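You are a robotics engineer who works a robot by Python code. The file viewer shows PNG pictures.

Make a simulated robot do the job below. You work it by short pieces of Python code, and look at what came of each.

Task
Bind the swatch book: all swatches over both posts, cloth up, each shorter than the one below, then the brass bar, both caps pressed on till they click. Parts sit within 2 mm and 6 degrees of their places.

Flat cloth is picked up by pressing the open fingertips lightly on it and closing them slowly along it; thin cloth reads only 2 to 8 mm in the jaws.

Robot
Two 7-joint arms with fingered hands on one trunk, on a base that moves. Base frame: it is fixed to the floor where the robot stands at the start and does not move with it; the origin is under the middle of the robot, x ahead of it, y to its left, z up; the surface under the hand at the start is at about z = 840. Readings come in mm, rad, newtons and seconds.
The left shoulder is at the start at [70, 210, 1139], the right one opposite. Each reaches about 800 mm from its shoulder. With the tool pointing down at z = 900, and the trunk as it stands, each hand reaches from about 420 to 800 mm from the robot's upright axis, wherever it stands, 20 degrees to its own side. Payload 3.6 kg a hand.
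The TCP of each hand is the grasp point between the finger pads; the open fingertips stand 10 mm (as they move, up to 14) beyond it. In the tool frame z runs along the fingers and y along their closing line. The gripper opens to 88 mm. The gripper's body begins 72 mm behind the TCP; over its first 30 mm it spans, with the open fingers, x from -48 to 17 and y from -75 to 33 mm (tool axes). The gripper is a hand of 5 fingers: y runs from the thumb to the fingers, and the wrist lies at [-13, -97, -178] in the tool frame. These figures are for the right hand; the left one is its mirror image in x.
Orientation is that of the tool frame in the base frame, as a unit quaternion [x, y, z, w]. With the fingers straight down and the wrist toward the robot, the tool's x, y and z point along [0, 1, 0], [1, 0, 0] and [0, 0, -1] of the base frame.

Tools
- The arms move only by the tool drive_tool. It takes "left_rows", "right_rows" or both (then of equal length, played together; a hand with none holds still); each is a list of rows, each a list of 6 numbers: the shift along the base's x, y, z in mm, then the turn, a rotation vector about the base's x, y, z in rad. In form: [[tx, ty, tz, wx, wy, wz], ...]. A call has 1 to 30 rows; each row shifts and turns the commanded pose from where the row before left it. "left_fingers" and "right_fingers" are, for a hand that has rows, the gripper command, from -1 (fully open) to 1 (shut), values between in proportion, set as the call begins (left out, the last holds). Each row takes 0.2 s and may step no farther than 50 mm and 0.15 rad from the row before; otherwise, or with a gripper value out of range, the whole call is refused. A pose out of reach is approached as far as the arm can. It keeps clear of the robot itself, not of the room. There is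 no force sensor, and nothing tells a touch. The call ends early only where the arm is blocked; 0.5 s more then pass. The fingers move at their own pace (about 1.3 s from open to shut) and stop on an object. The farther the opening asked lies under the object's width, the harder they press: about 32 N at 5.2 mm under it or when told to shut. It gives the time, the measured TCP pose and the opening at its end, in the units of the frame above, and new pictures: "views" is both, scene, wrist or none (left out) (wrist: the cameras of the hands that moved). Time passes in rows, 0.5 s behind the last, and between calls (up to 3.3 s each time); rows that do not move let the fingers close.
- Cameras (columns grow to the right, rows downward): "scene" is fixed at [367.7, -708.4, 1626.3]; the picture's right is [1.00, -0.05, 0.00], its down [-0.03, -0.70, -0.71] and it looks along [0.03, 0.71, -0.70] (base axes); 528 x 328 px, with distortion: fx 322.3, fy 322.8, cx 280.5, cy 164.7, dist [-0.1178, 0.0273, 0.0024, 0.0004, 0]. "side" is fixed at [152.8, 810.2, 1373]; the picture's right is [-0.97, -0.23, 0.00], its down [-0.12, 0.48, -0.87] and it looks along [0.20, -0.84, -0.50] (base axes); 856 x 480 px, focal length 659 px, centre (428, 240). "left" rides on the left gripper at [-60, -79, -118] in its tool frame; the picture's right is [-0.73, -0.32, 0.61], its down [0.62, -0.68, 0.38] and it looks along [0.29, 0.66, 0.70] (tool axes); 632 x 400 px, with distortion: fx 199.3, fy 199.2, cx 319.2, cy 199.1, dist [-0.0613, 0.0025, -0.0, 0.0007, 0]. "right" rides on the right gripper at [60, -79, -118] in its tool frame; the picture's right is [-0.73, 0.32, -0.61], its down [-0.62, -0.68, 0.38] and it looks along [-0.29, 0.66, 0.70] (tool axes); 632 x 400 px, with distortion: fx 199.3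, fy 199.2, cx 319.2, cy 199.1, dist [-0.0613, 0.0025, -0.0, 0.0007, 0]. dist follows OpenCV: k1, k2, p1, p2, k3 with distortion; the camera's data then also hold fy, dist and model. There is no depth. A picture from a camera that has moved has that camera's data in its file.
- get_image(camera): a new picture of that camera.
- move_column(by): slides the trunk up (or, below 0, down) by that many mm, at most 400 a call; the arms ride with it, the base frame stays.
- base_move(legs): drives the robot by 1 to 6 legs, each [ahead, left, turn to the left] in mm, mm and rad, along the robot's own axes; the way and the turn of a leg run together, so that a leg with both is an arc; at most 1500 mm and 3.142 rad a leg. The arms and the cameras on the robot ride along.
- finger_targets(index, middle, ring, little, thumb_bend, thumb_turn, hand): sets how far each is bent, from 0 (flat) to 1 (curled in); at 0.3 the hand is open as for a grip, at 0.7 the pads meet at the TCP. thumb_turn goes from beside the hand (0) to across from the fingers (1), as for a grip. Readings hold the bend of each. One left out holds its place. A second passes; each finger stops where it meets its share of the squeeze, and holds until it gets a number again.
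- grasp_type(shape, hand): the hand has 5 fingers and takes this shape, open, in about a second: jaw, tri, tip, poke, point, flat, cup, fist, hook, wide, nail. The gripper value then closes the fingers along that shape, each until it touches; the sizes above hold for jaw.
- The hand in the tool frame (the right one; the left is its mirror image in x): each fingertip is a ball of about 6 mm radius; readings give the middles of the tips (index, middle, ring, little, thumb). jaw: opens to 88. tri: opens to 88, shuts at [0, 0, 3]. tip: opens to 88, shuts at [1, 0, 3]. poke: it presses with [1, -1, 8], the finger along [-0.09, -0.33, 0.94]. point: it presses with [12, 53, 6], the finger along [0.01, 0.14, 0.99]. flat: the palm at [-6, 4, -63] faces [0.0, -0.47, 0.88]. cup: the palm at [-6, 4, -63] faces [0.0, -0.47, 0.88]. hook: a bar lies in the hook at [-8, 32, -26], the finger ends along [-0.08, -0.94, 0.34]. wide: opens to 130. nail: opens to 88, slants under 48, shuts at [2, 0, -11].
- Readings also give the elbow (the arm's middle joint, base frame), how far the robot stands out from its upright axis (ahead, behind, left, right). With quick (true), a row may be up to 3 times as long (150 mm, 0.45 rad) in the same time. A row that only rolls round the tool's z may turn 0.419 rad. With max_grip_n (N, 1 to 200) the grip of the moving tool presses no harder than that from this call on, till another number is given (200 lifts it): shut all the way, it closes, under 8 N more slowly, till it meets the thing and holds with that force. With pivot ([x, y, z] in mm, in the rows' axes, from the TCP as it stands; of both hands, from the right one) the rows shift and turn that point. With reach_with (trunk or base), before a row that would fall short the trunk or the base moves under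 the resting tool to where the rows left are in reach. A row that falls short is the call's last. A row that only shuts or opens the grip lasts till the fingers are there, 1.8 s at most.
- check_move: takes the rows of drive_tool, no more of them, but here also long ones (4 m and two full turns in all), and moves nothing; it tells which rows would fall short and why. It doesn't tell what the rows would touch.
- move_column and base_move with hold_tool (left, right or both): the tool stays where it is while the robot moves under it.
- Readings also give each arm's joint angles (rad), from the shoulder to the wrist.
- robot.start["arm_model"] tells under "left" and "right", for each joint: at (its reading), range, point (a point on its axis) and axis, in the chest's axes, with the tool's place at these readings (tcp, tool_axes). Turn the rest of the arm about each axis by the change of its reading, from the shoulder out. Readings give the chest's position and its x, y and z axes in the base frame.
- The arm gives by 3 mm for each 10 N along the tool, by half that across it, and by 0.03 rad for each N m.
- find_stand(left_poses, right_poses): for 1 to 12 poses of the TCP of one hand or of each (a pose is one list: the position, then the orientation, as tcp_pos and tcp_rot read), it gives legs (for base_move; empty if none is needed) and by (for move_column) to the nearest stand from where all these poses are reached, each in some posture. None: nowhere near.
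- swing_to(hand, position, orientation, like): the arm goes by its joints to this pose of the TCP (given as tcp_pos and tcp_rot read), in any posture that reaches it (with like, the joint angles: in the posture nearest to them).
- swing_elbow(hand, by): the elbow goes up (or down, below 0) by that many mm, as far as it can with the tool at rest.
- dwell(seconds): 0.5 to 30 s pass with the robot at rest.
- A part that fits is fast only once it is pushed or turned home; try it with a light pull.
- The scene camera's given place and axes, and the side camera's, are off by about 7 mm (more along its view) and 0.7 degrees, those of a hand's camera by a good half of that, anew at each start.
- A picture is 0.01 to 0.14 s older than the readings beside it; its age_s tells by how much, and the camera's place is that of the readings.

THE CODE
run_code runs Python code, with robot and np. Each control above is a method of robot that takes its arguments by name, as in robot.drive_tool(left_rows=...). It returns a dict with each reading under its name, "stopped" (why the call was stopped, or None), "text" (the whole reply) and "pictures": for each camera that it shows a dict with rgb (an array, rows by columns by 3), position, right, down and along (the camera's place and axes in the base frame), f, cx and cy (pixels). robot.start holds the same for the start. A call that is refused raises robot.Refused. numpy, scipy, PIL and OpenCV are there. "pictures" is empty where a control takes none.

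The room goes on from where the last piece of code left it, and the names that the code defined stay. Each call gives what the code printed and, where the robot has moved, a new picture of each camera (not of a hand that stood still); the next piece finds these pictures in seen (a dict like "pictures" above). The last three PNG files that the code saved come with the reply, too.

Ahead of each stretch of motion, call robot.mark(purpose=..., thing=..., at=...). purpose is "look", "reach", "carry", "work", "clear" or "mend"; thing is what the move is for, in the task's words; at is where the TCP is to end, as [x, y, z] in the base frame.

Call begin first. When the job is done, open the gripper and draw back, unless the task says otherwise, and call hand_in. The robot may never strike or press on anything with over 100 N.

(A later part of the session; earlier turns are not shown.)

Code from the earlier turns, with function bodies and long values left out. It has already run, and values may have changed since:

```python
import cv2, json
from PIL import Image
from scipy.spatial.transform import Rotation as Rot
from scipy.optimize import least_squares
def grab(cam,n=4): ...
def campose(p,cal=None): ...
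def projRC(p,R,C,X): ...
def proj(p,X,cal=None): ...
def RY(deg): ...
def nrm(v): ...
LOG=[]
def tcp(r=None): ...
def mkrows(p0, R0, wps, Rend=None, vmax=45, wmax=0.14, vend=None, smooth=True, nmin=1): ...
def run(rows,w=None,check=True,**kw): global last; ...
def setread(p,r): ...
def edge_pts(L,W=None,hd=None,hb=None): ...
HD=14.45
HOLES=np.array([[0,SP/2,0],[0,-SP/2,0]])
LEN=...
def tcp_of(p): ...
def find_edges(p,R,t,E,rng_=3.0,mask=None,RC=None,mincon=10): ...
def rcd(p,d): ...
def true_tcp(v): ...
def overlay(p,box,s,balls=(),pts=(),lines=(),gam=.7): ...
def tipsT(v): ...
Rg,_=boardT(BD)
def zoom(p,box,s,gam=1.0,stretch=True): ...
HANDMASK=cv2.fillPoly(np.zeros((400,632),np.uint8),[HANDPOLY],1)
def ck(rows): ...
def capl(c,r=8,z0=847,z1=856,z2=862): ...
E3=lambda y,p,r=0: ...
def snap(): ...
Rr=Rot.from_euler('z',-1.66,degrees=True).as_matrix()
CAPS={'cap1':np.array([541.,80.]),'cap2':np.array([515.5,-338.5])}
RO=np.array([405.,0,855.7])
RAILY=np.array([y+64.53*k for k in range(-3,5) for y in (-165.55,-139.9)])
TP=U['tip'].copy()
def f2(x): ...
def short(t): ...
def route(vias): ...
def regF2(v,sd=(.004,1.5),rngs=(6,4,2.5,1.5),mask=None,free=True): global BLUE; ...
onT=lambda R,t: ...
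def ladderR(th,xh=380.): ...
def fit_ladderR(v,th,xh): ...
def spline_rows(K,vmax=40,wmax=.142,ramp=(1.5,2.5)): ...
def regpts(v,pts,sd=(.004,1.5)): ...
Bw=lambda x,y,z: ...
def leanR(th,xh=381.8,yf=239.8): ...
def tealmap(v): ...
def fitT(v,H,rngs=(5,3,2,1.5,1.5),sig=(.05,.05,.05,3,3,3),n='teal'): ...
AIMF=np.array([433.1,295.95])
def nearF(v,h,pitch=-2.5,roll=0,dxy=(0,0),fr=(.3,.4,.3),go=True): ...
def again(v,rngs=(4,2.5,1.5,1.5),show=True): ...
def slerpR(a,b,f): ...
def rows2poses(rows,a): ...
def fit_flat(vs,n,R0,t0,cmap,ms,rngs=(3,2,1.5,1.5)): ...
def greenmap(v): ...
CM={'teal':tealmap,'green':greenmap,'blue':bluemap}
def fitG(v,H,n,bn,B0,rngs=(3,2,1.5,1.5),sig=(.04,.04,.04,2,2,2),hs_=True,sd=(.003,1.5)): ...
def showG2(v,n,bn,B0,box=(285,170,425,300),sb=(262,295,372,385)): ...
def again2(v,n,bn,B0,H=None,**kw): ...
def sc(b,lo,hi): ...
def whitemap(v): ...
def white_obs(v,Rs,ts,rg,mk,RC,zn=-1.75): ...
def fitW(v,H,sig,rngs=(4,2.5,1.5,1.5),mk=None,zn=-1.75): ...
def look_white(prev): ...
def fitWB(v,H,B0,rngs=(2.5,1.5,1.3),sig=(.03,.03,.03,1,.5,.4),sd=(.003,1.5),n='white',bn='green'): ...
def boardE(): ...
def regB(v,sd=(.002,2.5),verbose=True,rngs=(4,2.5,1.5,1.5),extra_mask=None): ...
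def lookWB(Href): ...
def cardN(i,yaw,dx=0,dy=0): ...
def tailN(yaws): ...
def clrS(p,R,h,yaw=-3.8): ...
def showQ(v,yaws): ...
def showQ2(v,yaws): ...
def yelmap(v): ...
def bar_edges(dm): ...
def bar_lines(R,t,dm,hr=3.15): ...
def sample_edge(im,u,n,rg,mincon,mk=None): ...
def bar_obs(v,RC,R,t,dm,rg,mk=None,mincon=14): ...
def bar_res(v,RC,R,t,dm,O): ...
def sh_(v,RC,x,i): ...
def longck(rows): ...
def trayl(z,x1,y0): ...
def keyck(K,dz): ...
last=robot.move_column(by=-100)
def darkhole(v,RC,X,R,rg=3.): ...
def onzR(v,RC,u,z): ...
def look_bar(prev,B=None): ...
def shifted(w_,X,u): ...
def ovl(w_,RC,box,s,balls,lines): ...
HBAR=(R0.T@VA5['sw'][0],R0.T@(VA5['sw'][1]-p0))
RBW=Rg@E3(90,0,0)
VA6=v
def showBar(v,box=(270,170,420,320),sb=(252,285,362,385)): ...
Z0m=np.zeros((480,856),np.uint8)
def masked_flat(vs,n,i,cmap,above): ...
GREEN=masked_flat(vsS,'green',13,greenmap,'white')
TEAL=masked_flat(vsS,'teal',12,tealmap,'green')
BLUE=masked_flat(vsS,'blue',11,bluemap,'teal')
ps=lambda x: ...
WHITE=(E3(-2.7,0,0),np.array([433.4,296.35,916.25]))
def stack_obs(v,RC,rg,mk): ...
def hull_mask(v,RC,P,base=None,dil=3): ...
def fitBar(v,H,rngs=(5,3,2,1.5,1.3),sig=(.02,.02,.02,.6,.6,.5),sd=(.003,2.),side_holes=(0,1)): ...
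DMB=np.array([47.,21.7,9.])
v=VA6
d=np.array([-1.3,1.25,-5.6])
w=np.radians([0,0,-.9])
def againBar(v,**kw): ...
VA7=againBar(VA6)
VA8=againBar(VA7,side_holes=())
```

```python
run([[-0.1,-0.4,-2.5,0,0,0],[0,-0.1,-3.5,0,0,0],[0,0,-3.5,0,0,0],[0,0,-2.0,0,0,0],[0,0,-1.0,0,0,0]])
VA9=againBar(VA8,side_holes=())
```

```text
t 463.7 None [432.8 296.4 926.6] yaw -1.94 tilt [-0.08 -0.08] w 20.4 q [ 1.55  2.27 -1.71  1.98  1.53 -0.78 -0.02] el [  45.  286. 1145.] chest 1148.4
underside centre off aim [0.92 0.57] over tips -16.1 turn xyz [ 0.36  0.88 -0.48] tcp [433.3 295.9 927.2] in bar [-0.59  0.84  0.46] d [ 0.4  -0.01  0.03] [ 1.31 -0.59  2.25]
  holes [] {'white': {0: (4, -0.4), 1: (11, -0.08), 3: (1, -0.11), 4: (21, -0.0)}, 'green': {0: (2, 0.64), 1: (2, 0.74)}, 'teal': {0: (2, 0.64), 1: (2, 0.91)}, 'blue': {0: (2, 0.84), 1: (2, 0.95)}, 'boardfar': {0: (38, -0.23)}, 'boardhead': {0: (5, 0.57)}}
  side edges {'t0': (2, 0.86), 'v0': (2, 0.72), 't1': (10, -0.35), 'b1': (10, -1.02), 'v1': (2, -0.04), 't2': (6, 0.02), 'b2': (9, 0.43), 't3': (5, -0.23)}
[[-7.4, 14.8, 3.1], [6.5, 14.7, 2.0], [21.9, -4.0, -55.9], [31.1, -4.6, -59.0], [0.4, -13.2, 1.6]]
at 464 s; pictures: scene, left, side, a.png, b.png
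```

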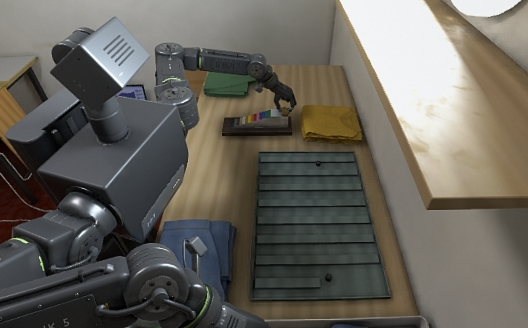

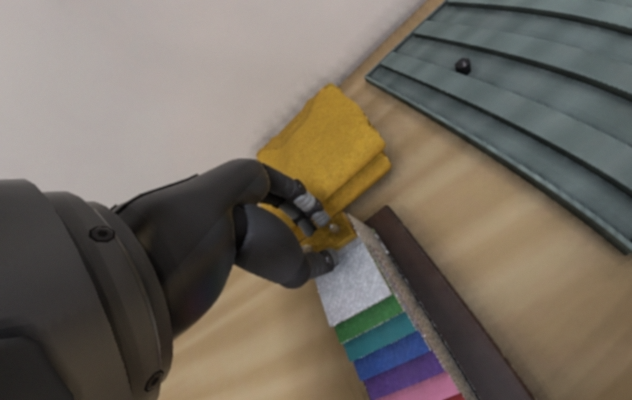

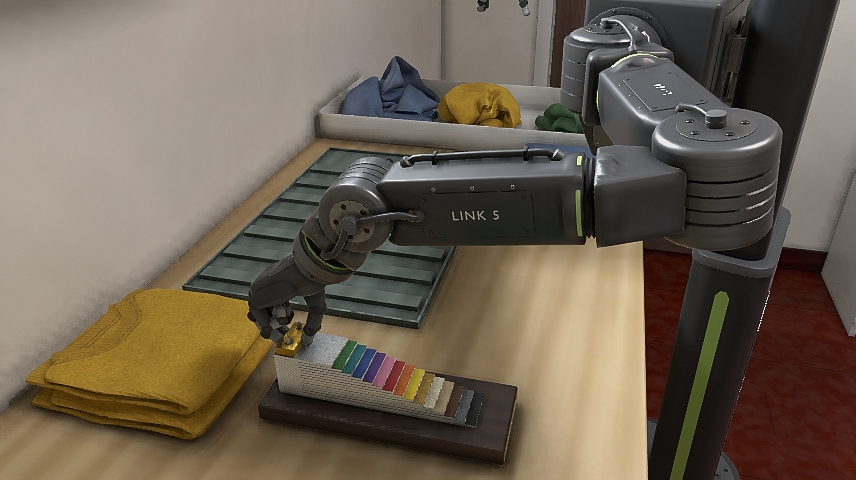

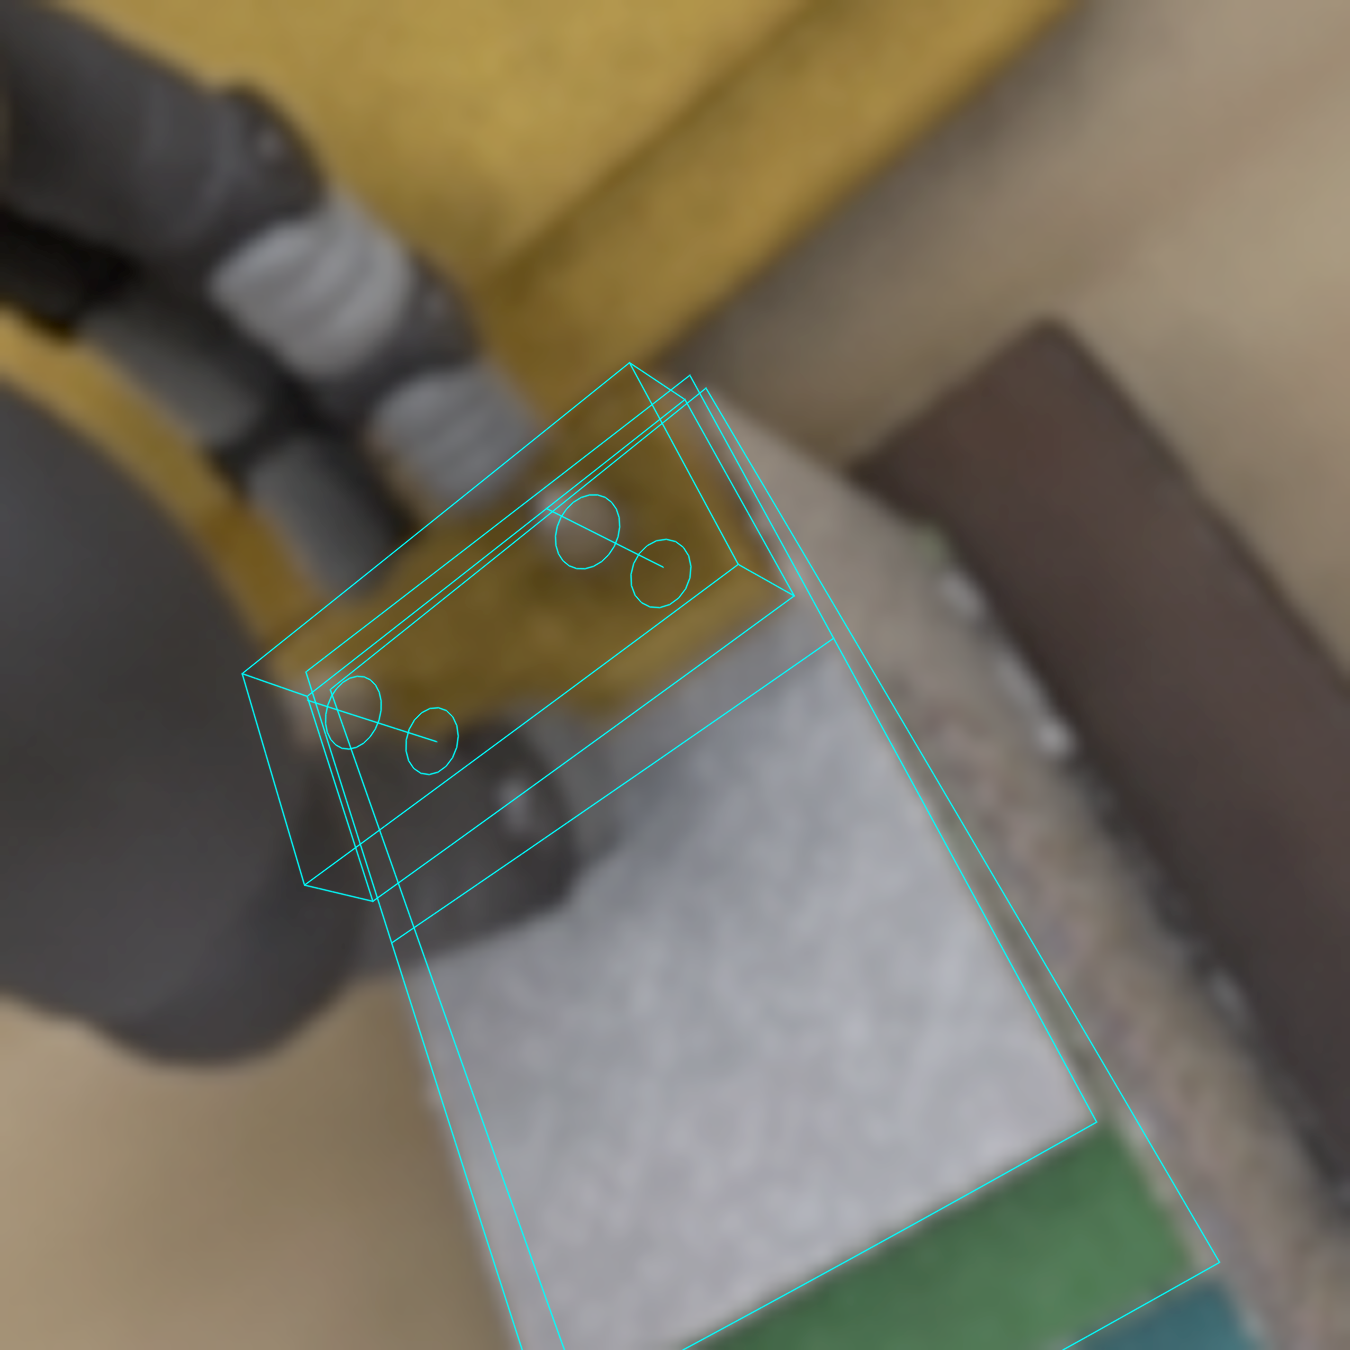

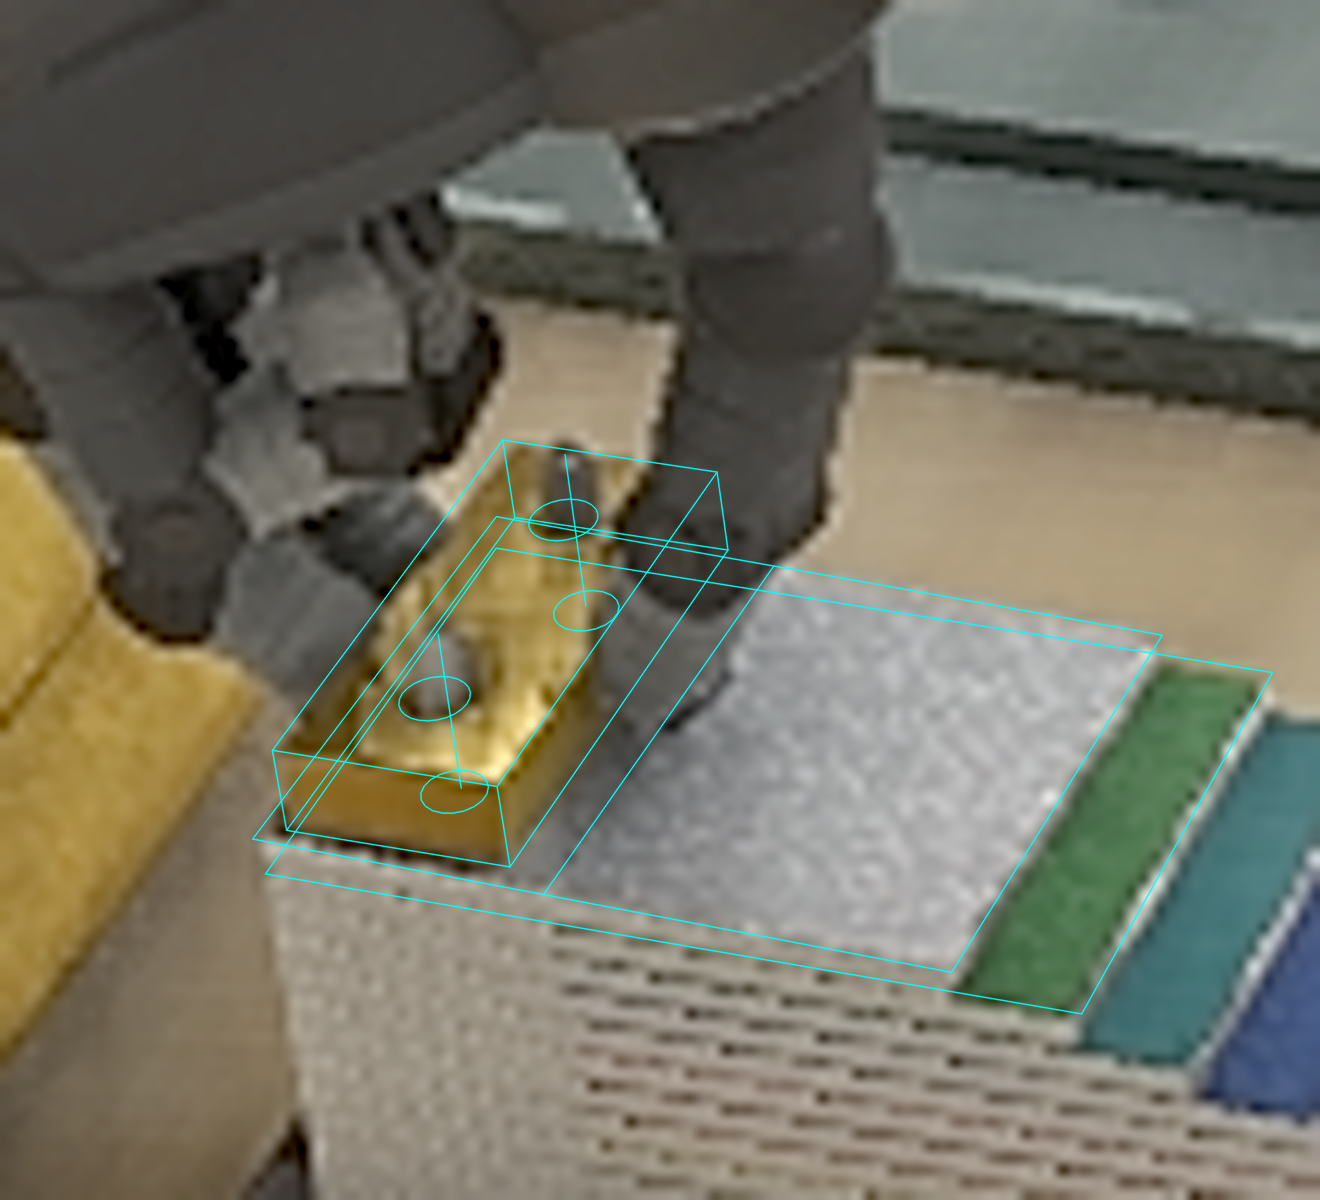

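```python
print(RAILY, RO, Rr)
ims=[]
for nm in ['VU1','VU2','VB1','VB2','VA6','VA9']:
    v=globals()[nm]; RC=rcd(v,v.get('d',np.zeros(6))); c=np.r_[CAPS['cap1'],855.]; u=projRC(v,*RC,c); dist=np.linalg.norm(c-RC[1])
    print(nm,u.round(1),dist.round(),RC[1].round(),'d' in v)
    if 20<u[0]<612 and 20<u[1]<380:
        b=(int(u[0])-20,int(u[1])-20,int(u[0])+20,int(u[1])+20); ims.append(np.vstack([zoom(v,b,10,.6),ovl(v,RC,b,10,[],capl(CAPS['cap1'],7.3,847.7,859,862))]))
Image.fromarray(np.hstack(ims)).save('a.png')
ims=[]
for nm in ['VA1','VA2','VA3','VA4','VA5','VO1']:
    v=globals()[nm]; RC=rcd(v,v.get('d',np.zeros(6))); c=np.r_[CAPS['cap2'],855.]; u=projRC(v,*RC,c); dist=np.linalg.norm(c-RC[1])
    print(nm,u.round(1),dist.round(),RC[1].round(),'d' in v)
    if 25<u[0]<607 and 25<u[1]<375:
        b=(int(u[0])-25,int(u[1])-25,int(u[0])+25,int(u[1])+25); ims.append(np.vstack([zoom(v,b,8,.6),ovl(v,RC,b,8,[],capl(CAPS['cap2'],7.3,847.7,859,862))]))
Image.fromarray(np.hstack(ims)).save('b.png')
```

```text
[-359.14 -333.49 -294.61 -268.96 -230.08 -204.43 -165.55 -139.9  -101.02  -75.37  -36.49  -10.84   28.04   53.69   92.57  118.22] [405.    0.  855.7] [[ 1.    0.03  0.  ]
 [-0.03  1.   -0.  ]
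 [-0.    0.    1.  ]]
VU1 [390.4 170.8] 165.0 [550. 180. 986.] True
VU2 [383.9 160.4] 156.0 [552. 182. 973.] True
VB1 [562.8 359.3] 132.0 [548.  52. 984.] True
VB2 [581.8 353.9] 123.0 [554.  52. 974.] True
VA6 [467.6  82.8] 321.0 [ 356.  235. 1067.] True
VA9 [462.2  65. ] 309.0 [ 354.  238. 1044.] True
VA1 [483.4 165.6] 171.0 [ 578. -281. 1003.] True
VA2 [486.6 147. ] 156.0 [ 582. -280.  984.] True
VA3 [489.3 137.4] 148.0 [ 582. -281.  974.] True
VA4 [488.  136.5] 147.0 [ 582. -281.  973.] True
VA5 [478.4 158.8] 163.0 [ 577. -278.  993.] True
VO1 [254.7 315.1] 221.0 [ 355. -268.  990.] True
at 464 s; pictures: none, as the robot has not moved
```

View a.png

```text
The path a.png is not an absolute path, it should start with `/`. Maybe you meant /a.png?
```

```python
import os; print(os.getcwd())
def capzoom(names,cap,h,s):
    ims=[]
    for nm in names:
        v=globals()[nm] if isinstance(nm,str) else nm; RC=rcd(v,v.get('d',np.zeros(6))); c=np.r_[cap,855.]; u=projRC(v,*RC,c)
        b=(int(u[0])-h,int(u[1])-h,int(u[0])+h,int(u[1])+h)
        rl=[np.linspace([60,y,0],[260,y,0],30)@Rr.T+RO for y in RAILY]
        ims.append(np.vstack([zoom(v,b,s,.6),ovl(v,RC,b,s,[],capl(cap,7.3,847.7,859,862)+rl)]))
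    return np.hstack(ims)
Image.fromarray(capzoom(['VU2','VB2','VA9'],CAPS['cap1'],25,9)).save('c.png')
Image.fromarray(capzoom(['VA1','VA4','VO1'],CAPS['cap2'],25,9)).save('d.png')
for k in CAPS: print(k,(np.r_[CAPS[k],855.7]-RO)@Rr)
```

```text
/workdir/runs/start0
cap1 [133.63  83.91   0.  ]
cap2 [ 120.26 -335.16    0.  ]
at 464 s; pictures: c.png, d.png
```

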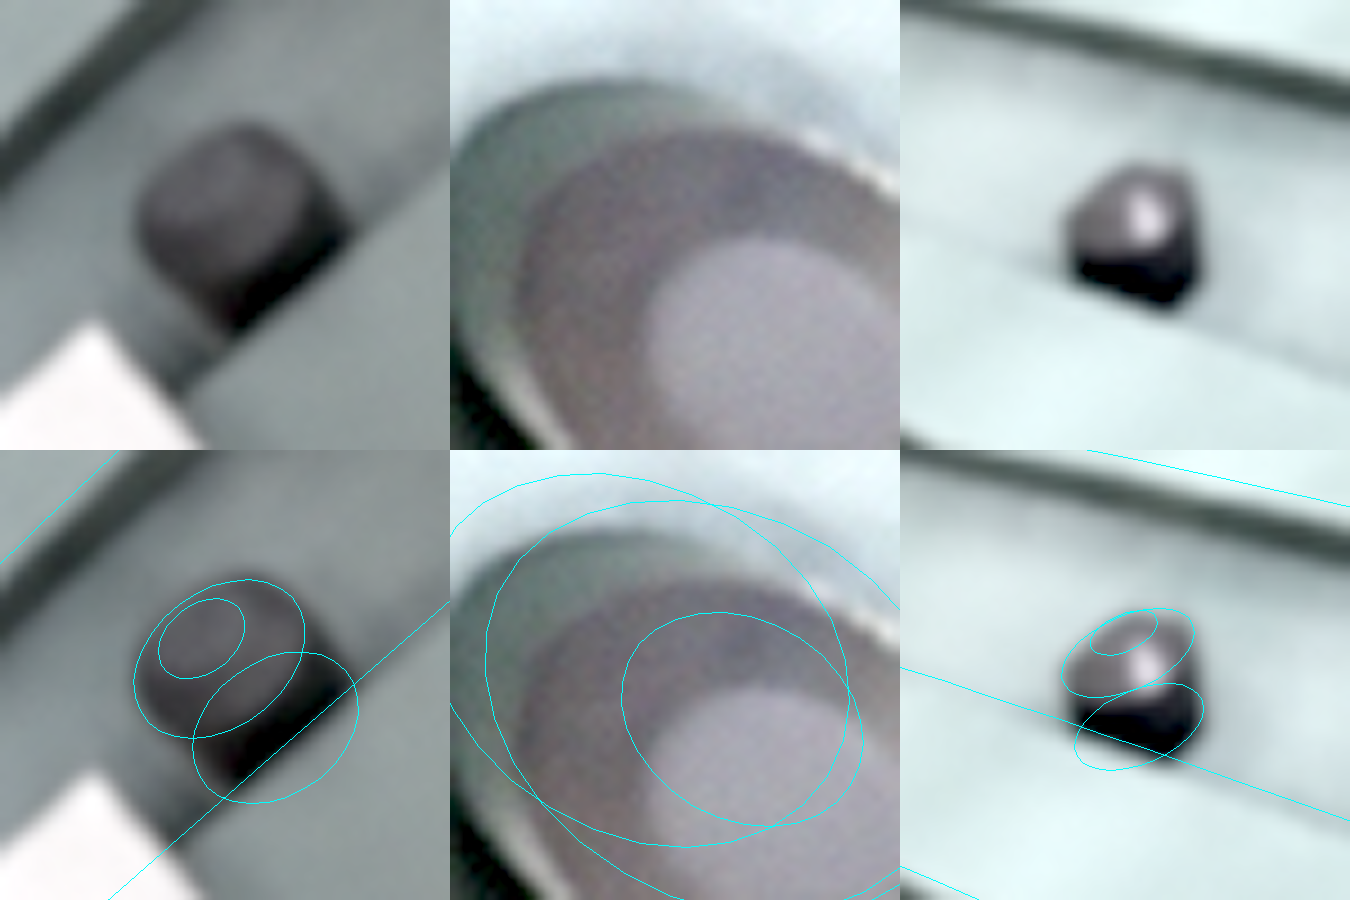

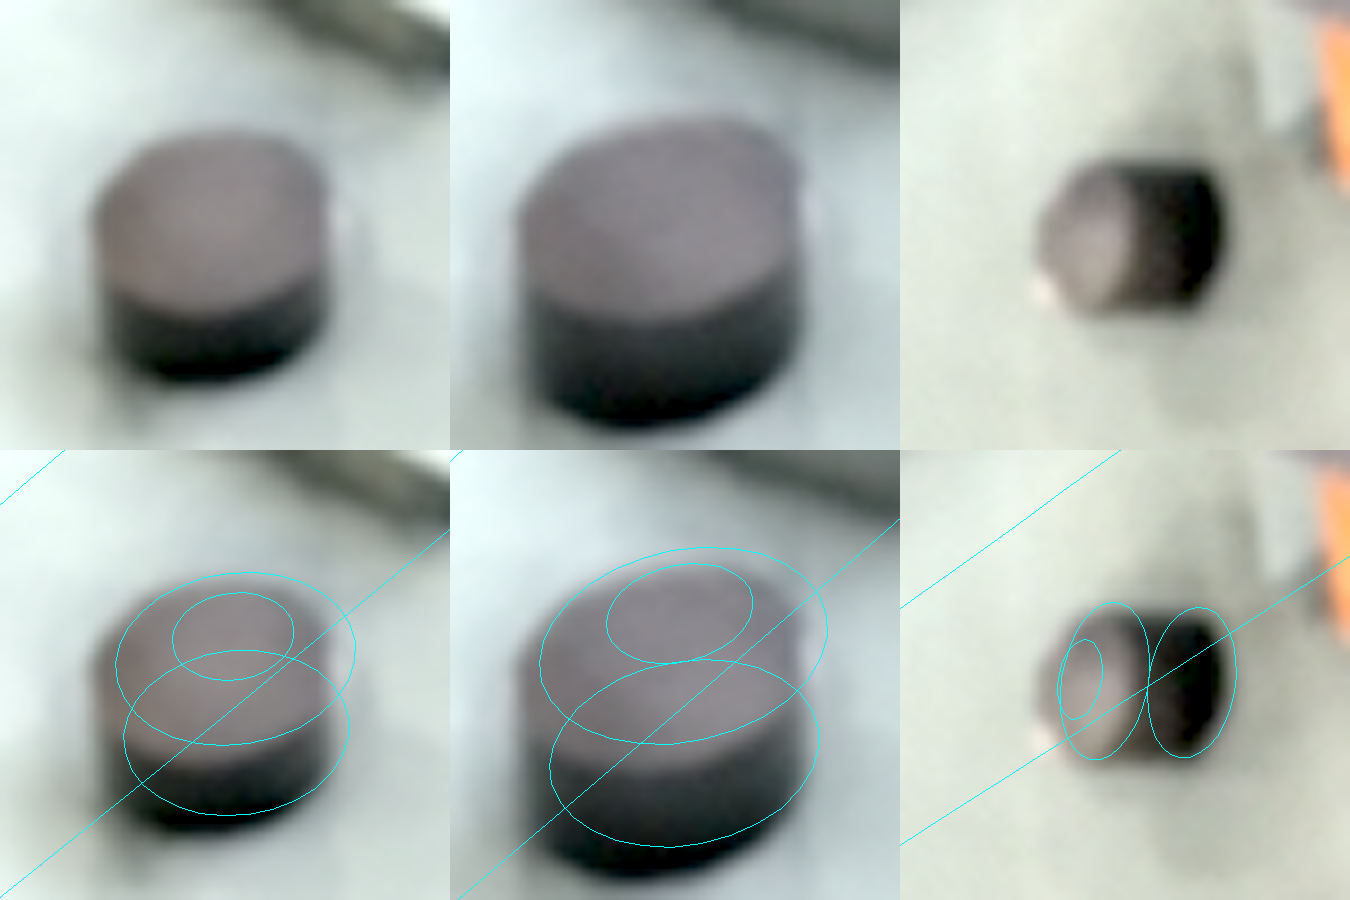

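```python
rows=[(r['left_gripper_width'],r['left_fingertips'][0],r['left_fingertips'][4]) for r in LOG if r.get('left_shape')=='tip']
print(len(rows))
import collections
W=np.array([r[0] for r in rows]); I=np.array([r[1] for r in rows]); T=np.array([r[2] for r in rows])
for lo,hi in [(0,4),(4,10),(10,18),(18,24),(24,32),(32,50),(50,90)]:
    m=(W>=lo)&(W<hi)
    if m.sum(): print(lo,hi,m.sum(),W[m].mean().round(1),I[m].mean(0).round(1),T[m].mean(0).round(1),I[m].std(0).round(1),T[m].std(0).round(1))
```

```text
161
0 4 2 0.1 [-4.  -7.4 -2.1] [-0.6  4.4 -2.9] [ 1.6 10.6  5.4] [ 0.8 11.   4.6]
24 32 3 26.6 [-0.4 18.   2.9] [  0.8 -15.8   1.7] [0.5 1.5 0.5] [0.5 3.6 0.5]
32 50 77 40.8 [-0.3 26.8  3.1] [  0.1 -27.8   2.5] [0.9 1.5 0.6] [0.8 1.5 0.6]
50 90 79 57.7 [-0.  34.7  3.3] [ -0.  -35.6   2.7] [0.4 5.6 0.8] [0.4 5.6 0.8]
at 464 s; pictures: none, as the robot has not moved
```

```python
AN=np.linspace(0,2*np.pi,96,endpoint=False)
def cap_rings(c,Rc,dm):
    r,h1,r2,h2=dm; cir=lambda r,z:np.c_[r*np.cos(AN),r*np.sin(AN),0*AN+z]@Rc.T+c
    return [cir(r,0),cir(r,h1),cir(r2,h2)]
def cap_sil(v,RC,c,Rc,dm,step=1.2):
    P=np.vstack(cap_rings(c,Rc,dm)); U=projRC(v,*RC,P); h=cv2.convexHull(U.astype(np.float32),returnPoints=False)[:,0]; Uh=U[h]; Ph=P[h]
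    Uh=np.vstack([Uh,Uh[:1]]); Ph=np.vstack([Ph,Ph[:1]]); s=np.r_[0,np.cumsum(np.linalg.norm(np.diff(Uh,axis=0),axis=1))]; g=np.arange(0,s[-1],step)
    I=lambda A,g:np.stack([np.interp(g%s[-1],s,A[:,k]) for k in range(A.shape[1])],1)
    u=I(Uh,g); tg=nrm(I(Uh,g+.4)-I(Uh,g-.4)); n=np.c_[tg[:,1],-tg[:,0]]; n*=np.sign(((u-U.mean(0))*n).sum(1))[:,None]
    return u,n,I(Ph,g)
def cap_obs(v,RC,c,Rc,dm,rg,mk=None,mincon=14,keep=None,shoulder=True):
    u,n,X=cap_sil(v,RC,c,Rc,dm); O=[]
    for ui,ni,Xi in zip(u,n,X):
        if keep is not None and not keep(Xi): continue
        e=sample_edge(v['avg'],ui,ni,rg,mincon,mk)
        if e is not None: O.append(np.r_[e,ni,0,0])
    if shoulder:
        P=cap_rings(c,Rc,dm)[1]; U=projRC(v,*RC,P); tg=nrm(np.roll(U,-1,0)-np.roll(U,1,0)); nn=np.c_[tg[:,1],-tg[:,0]]
        w=(RC[1]-c)@Rc; fr=np.cos(AN-np.arctan2(w[1],w[0]))>.55; st=max(1,int(round(1.2/np.linalg.norm(U-np.roll(U,1,0),axis=1).mean())))
        for i in np.where(fr)[0][::st]:
            e=sample_edge(v['avg'],U[i],nn[i],min(rg,2),mincon,mk)
            if e is not None: O.append(np.r_[e,nn[i],1,i])
    return np.array(O).reshape(-1,6)
def cap_res(v,RC,c,Rc,dm,O):
    if not len(O): return np.zeros(0)
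    U=projRC(v,*RC,np.vstack(cap_rings(c,Rc,dm))); r=(O[:,:2]*O[:,2:4]).sum(1)-(U@O[:,2:4].T).max(0)
    m=O[:,4]==1; r[m]=((O[m,:2]-U[96+O[m,5].astype(int)])*O[m,2:4]).sum(1); return r
def cap_lines(v,RC,c,Rc,dm):
    X=cap_sil(v,RC,c,Rc,dm,.5)[2]; S=cap_rings(c,Rc,dm)[1]; return [np.vstack([X,X[:1]]),np.vstack([S,S[:1]])]
def notrail(C):
    def k(X):
        f=(855.9-X[2])/(C[2]-X[2])
        if f<=0: return True
        y=((X+(C-X)*f-RO)@Rr)[1]; return y<91.5
    return k
VS=[(n,'cap2') for n in ['VA1','VA2','VA4','VA5','VO1']]+[(n,'cap1') for n in ['VU1','VU2','VB1','VB2']]
x=np.r_[7.2,9.5,3.3,13.,np.concatenate([CAPS[c] for n,c in VS])]; I3=np.eye(3)
RCs=[rcd(globals()[n],globals()[n]['d']) for n,c in VS]
for rg in (5,3,2,1.5,1.5):
    cs=lambda x,i:np.r_[x[4+2*i:6+2*i],847.7]
    OS=[cap_obs(globals()[n],RCs[i],cs(x,i),I3,x[:4],rg,None,10,notrail(RCs[i][1]) if c=='cap1' else None) for i,(n,c) in enumerate(VS)]
    def f(x):
        r=np.concatenate([cap_res(globals()[n],RCs[i],cs(x,i),I3,x[:4],OS[i]) for i,(n,c) in enumerate(VS)])/.4; return np.sign(r)*np.sqrt(np.log1p(r**2))
    x=least_squares(f,x).x
print(x[:4].round(2)); print(x[4:].reshape(-1,2).round(2)); DMC=x[:4].copy()
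ims=[]
for i,(n,c) in enumerate(VS):
    v=globals()[n]; u=projRC(v,*RCs[i],cs(x,i)+[0,0,7]); h=45 if n[:2]=='VB' else 22; u=np.clip(u,h,[631-h,399-h]); b=(int(u[0])-h,int(u[1])-h,int(u[0])+h,int(u[1])+h)
    ims.append(cv2.resize(ovl(v,RCs[i],b,10,[],cap_lines(v,RCs[i],cs(x,i),I3,DMC)),(400,400),interpolation=cv2.INTER_AREA)); print(n,len(OS[i]),np.median(np.abs(cap_res(v,RCs[i],cs(x,i),I3,DMC,OS[i]))).round(2))
Image.fromarray(np.vstack([np.hstack(ims[k:k+3]) for k in (0,3,6)])).save('a.png')
```

```text
[ 7.49 13.28  0.   18.82]
[[ 517.91 -338.26]
 [ 517.8  -338.08]
 [ 518.39 -337.59]
 [ 517.88 -338.46]
 [ 516.78 -338.24]
 [ 540.79   81.39]
 [ 540.8    81.34]
 [ 542.15   81.02]
 [ 543.13   79.7 ]]
VA1 90 0.17
VA2 115 0.14
VA4 120 0.19
VA5 107 0.11
VO1 66 0.2
VU1 55 0.25
VU2 56 0.27
VB1 109 0.3
VB2 79 0.53
at 464 s; pictures: a.png
```

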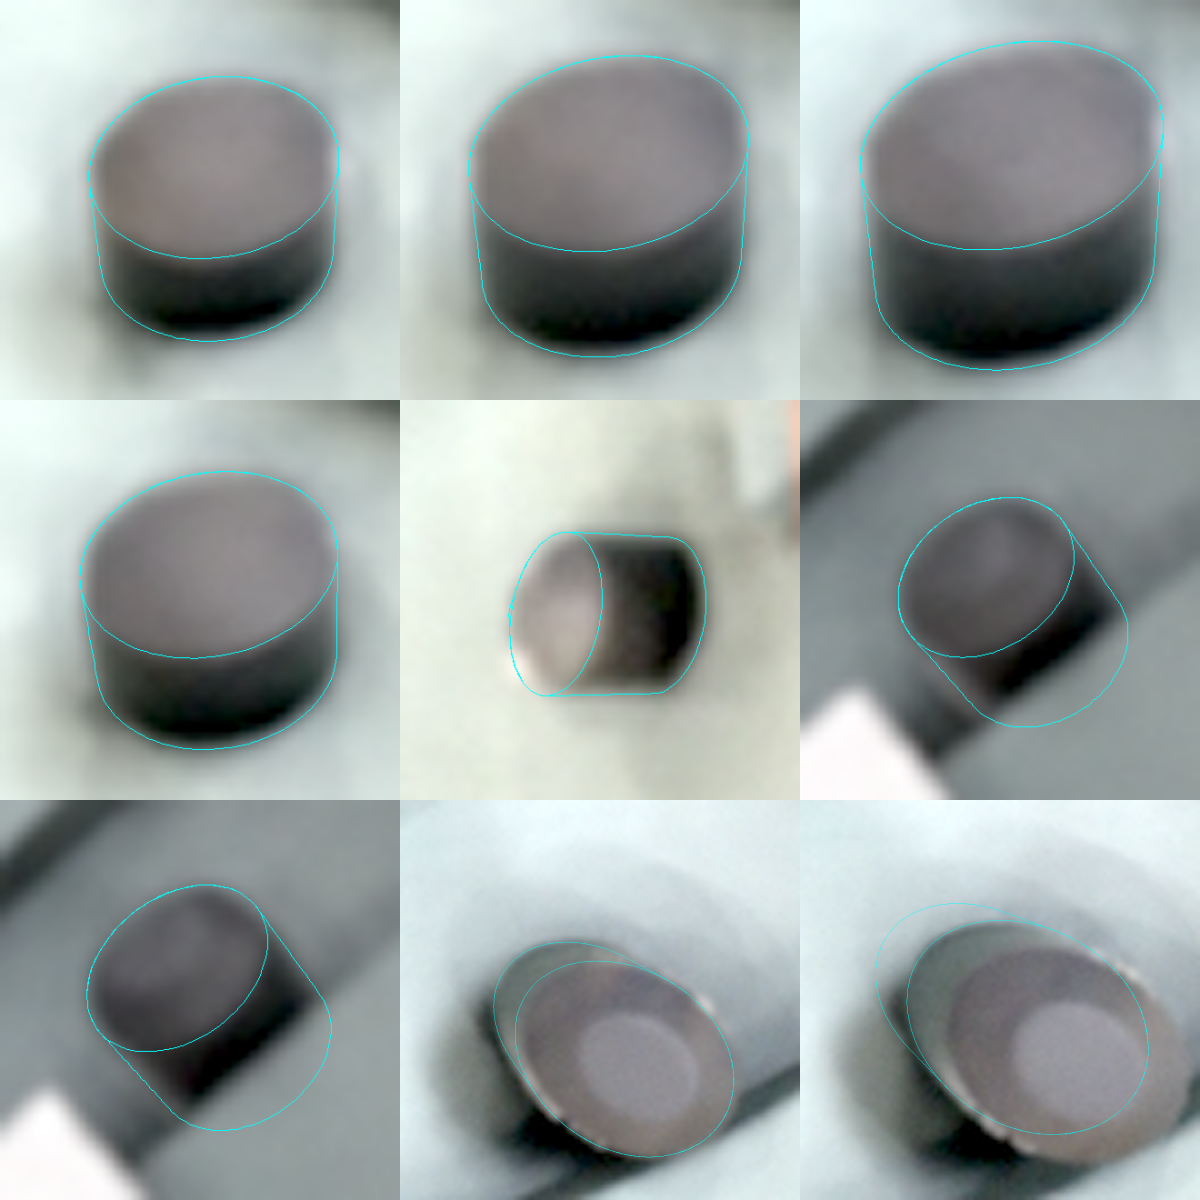

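```python
DMC=np.array([7.4,13.2,3.8,15.7]); CAPS['cap1']=np.array([541.3,81.3]); CAPS['cap2']=np.array([517.8,-338.2])
p,R=tcp(); pt=true_tcp(VA9)[0]
robot.mark(purpose='clear',thing='brass bar',at=[433,296,956])
r1=[[0,0,-0.6,0,0,0],[0,0,0,0,0,0],[0,0,5,0,0,0],[0,0,11,0,0,0],[0,0,14,0,0,0]]
p1=p+[0,0,29.4]
r2=mkrows(p1,R,[(p1[0]+12,p1[1]-40,p1[2]+8,-1.9),(510,130,935,-1.8),(541,81.3,888,-1.7)],Rend=RY(-1.7))
print(len(r2),short(ck(r1+r2)))
run(r1,w=32)
VR=snap()
Image.fromarray(zoom(VR['vs'],(252,285,362,385),10,.7)).save('a.png'); Image.fromarray(zoom(VR,(290,180,400,290),9,.7)).save('b.png')
```

```text
8 OK
t 466.1 None [431.4 297.6 954.7] yaw -1.94 tilt [-0.08 -0.08] w 31.9 q [ 1.53  2.29 -1.6   1.99  1.58 -0.85 -0.02] el [  47.  288. 1158.] chest 1148.4
at 466 s; pictures: scene, left, side, a.png, b.png
```

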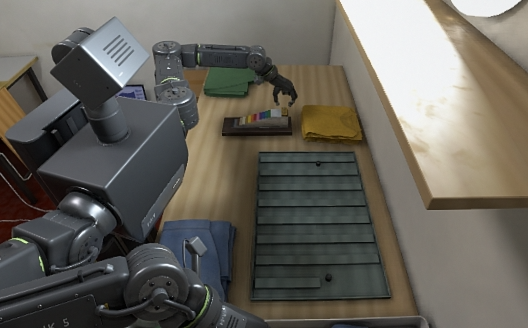

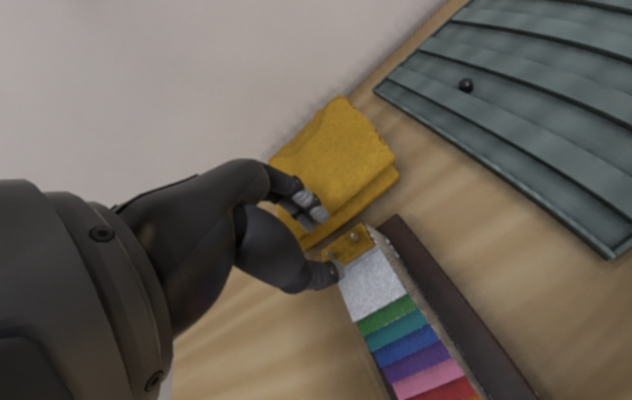

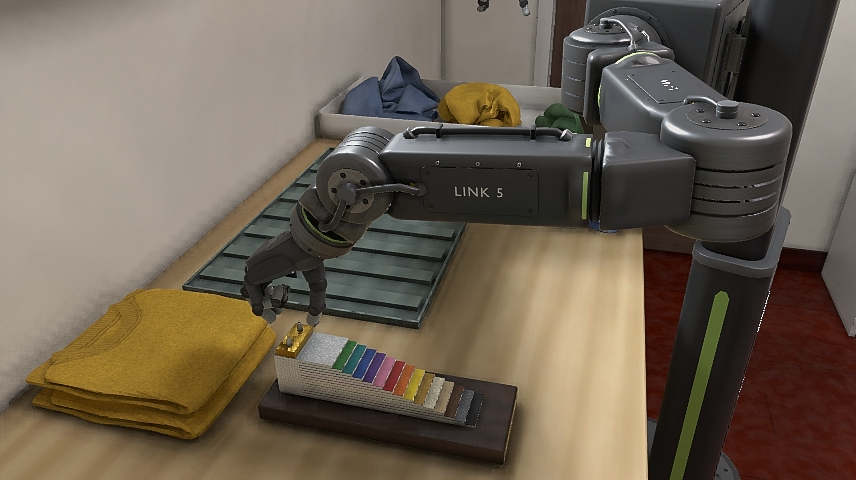

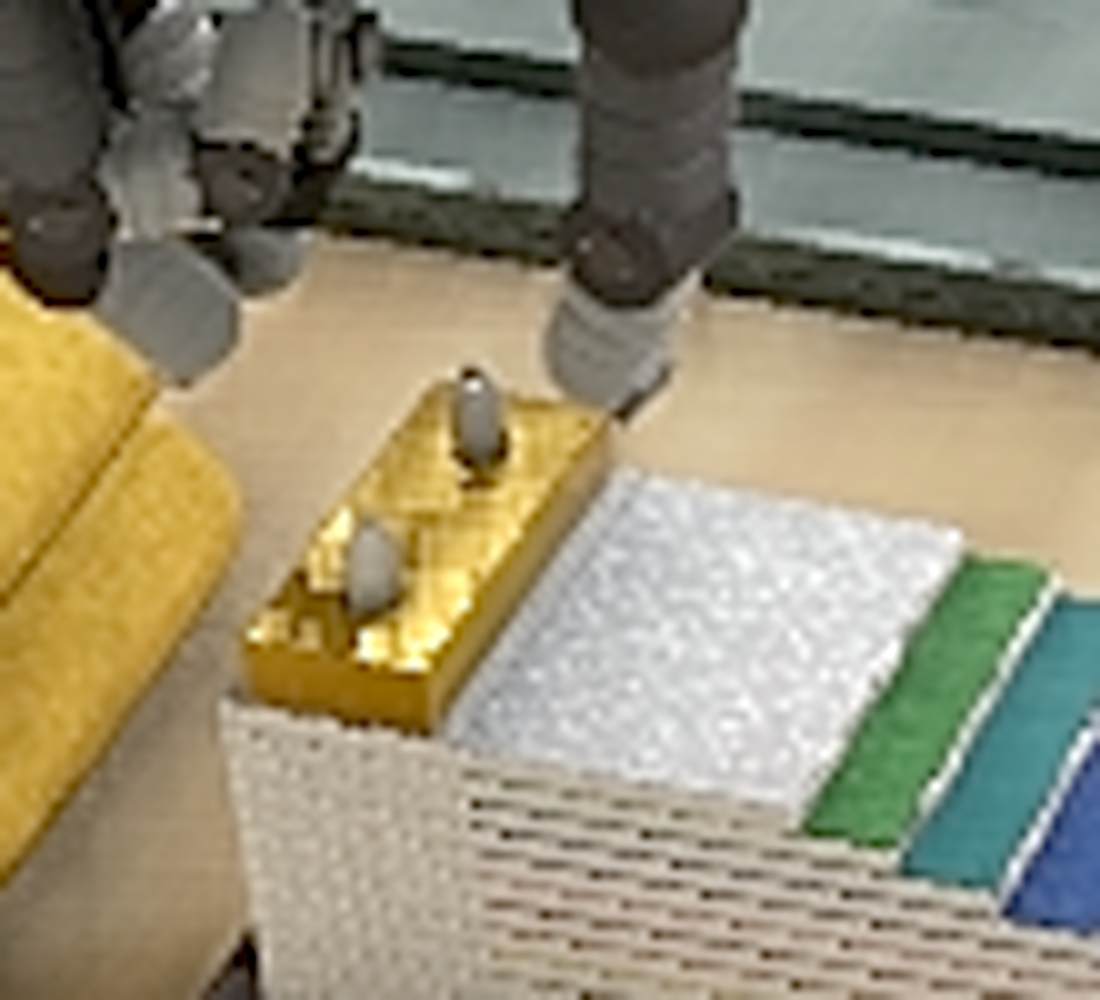

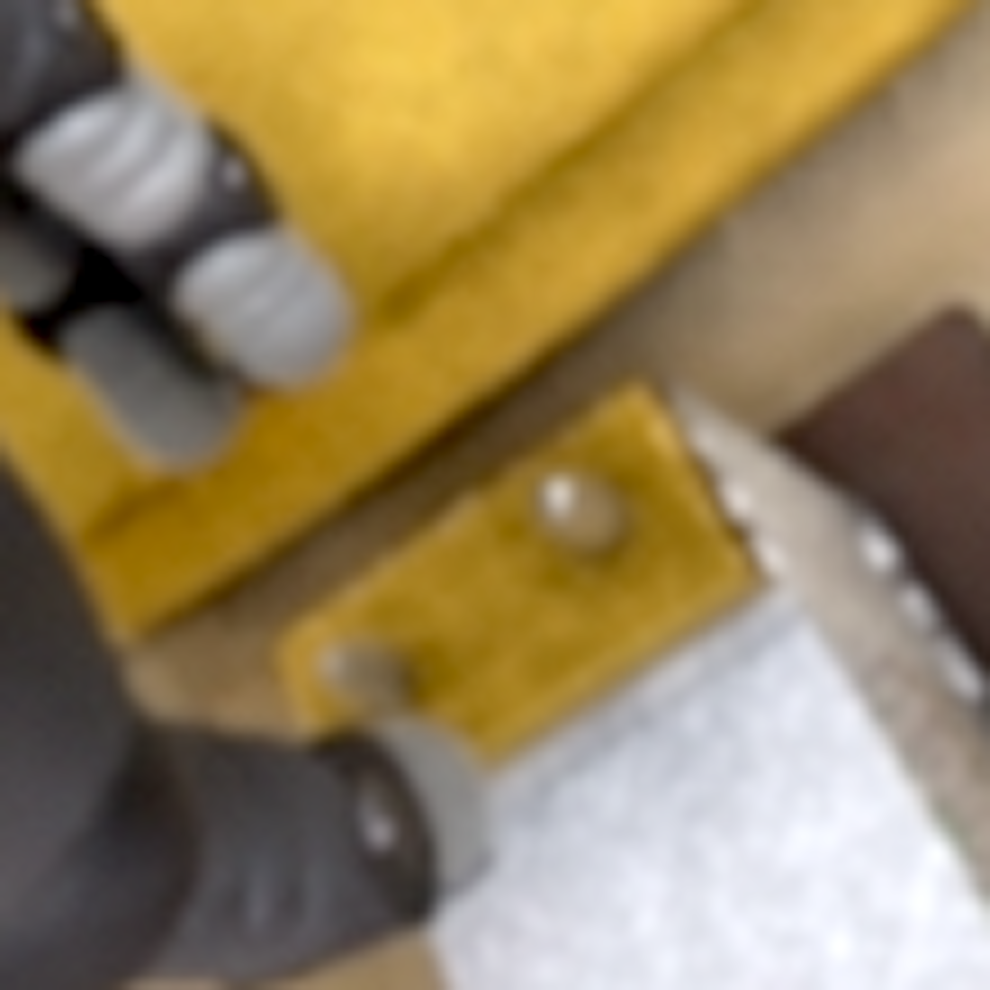

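```python
print(RBW,DMB,HOLES,WHITE)
VR['d']=np.r_[VA9['d'][:3],VA9['d'][3:]+tcp_of(VA9)[0]-np.array(VA9['r']['left_tcp_pos'])+np.array(last['left_tcp_pos'])-tcp_of(VR)[0]]
POST=[TP+Rg@h for h in HOLES]; print(POST)
def post_lines(P,z0=925.3):
    L=[np.c_[P[0]+r*np.cos(np.r_[AN,0]),P[1]+r*np.sin(np.r_[AN,0]),np.full(97,z)] for r,z in ((2.5,z0),(2.5,930.5),(.8,P[2]))]
    return L
BS=(RBW,np.r_[AIMF,925.25])
ln=bar_lines(*BS,DMB)+sum([post_lines(P) for P in POST],[])
Image.fromarray(overlay(VR,(310,210,390,280),14,lines=ln)).save('a.png'); Image.fromarray(overlay(VR['vs'],(265,312,325,368),18,lines=ln)).save('b.png')
```

```text
[[ 0.02 -1.    0.  ]
 [ 1.    0.02  0.  ]
 [ 0.    0.    1.  ]] [47.  21.7  9. ] [[  0.    13.46   0.  ]
 [  0.   -13.46   0.  ]] (array([[ 1.  ,  0.05,  0.  ],
       [-0.05,  1.  , -0.  ],
       [-0.  ,  0.  ,  1.  ]]), array([433.4 , 296.35, 916.25]))
[array([433.6 , 309.31, 933.85]), array([433.02, 282.39, 933.85])]
at 466 s; pictures: a.png, b.png
```

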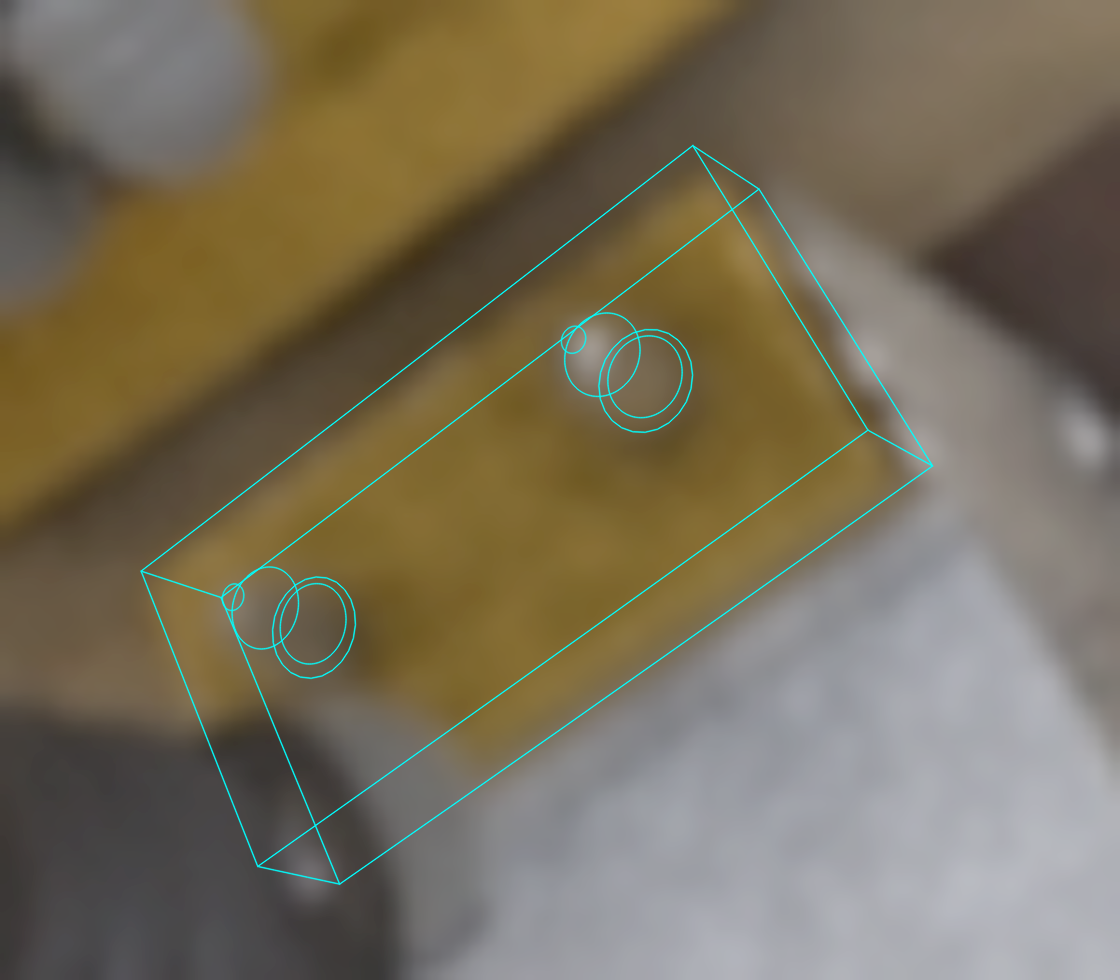

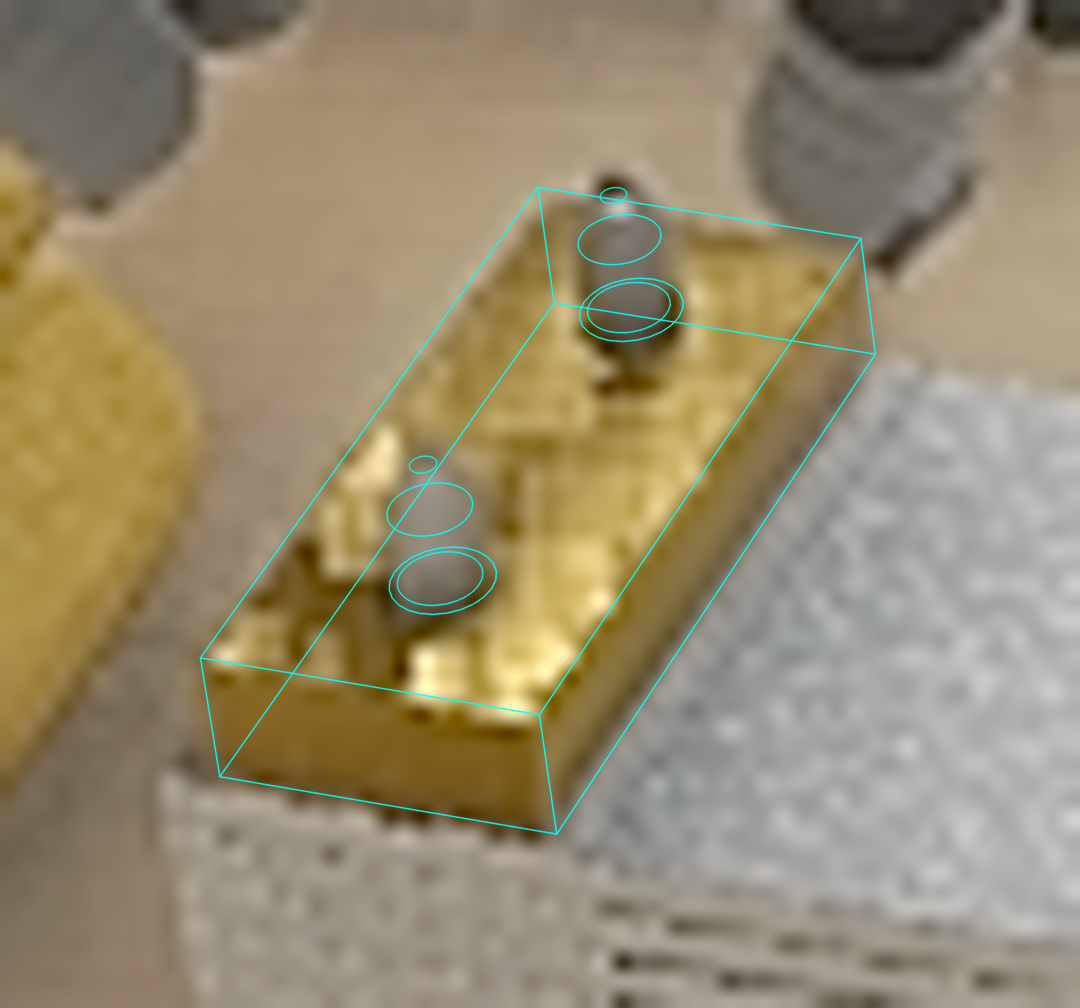

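```python
p,R=tcp()
r2=mkrows(p,R,[(p[0]+12,p[1]-40,p[2]+8,-1.9),(510,130,935,-1.8),(541,81.3,888,-1.7)],Rend=RY(-1.7))
robot.mark(purpose='reach',thing='cap',at=[541,81,861])
run(r2)
last=robot.grasp_type(shape='tip',hand='left'); LOG.append(last); print(last['text'])
VC1=snap(); VC1['d']=np.r_[VR['d'][:3],0,0,0]
RC=rcd(VC1,VC1['d']); c=np.r_[CAPS['cap1'],847.7]
rl=[np.linspace([60,y,0],[260,y,0],30)@Rr.T+RO for y in RAILY[-4:]]
Image.fromarray(ovl(VC1,RC,(260,150,420,310),7,[(X,6) for X in tipsT(VC1)[[0,4]]],cap_lines(VC1,RC,c,I3,DMC)+rl)).save('a.png')
u=proj(VC1['vs'],c).astype(int); Image.fromarray(ovl(VC1['vs'],campose(VC1['vs']),(u[0]-60,u[1]-70,u[0]+60,u[1]+25),9,[(X,6) for X in tipsT(VC1)[[0,4]]],cap_lines(VC1['vs'],campose(VC1['vs']),c,I3,DMC))).save('b.png')
```

```text
t 468.6 None [540.8  82.1 888.7] yaw -1.94 tilt [0. 0.] w 31.9 q [ 1.41  1.66 -1.69  2.16  0.85 -0.93  1.06] el [ 233.  286. 1143.] chest 1146.4
t: 469.5
left_tcp_pos: [540.9, 83.3, 889.9]
left_tcp_rot: [0.719, 0.695, 0.0, 0.0]
left_gripper_width: 78.2
left_shape: tip
left_bend: [0.32, 0.92, 0.95, 0.96, 0.36, 0.98]
left_fingertips: [[-0.9, 47.0, 3.1], [8.0, -3.8, -37.8], [20.0, -6.4, -45.9], [29.5, -6.2, -52.4], [-0.6, -51.1, 1.1]]
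left_joint angles: [1.405, 1.662, -1.691, 2.161, 0.848, -0.927, 1.056]
left_elbow: [231.2, 287.8, 1144.6]
right_tcp_pos: [333.6, -565.3, 1109.4]
right_tcp_rot: [0.81, 0.587, 0.0, 0.0]
right_gripper_width: 87.7
right_shape: jaw
right_bend: [0.3, 0.3, 0.3, 0.3, 0.3, 0.97]
right_fingertips: [[4.8, 49.4, 2.4], [-9.0, 49.8, 3.3], [-23.1, 50.1, -0.1], [-36.6, 48.0, -16.5], [-0.5, -49.7, 0.7]]
right_joint angles: [-0.08, 2.159, 0.377, 2.271, 1.653, -0.97, 0.993]
right_elbow: [-32.7, -655.8, 1323.5]
trunk travel left (down, up): [-685.0, 255.0]
robot x, y, heading: [5.2, -185.1, -0.317]
stands out: [496.0, 267.0, 583.0, 537.0]
chest position: [5.7, -184.6, 1146.4]
chest axes: [[0.9507, -0.31, -0.0015], [0.31, 0.9507, -0.0004], [0.0015, 0.0, 1.0]]
at 470 s; pictures: scene, left, side, a.png, b.png
```

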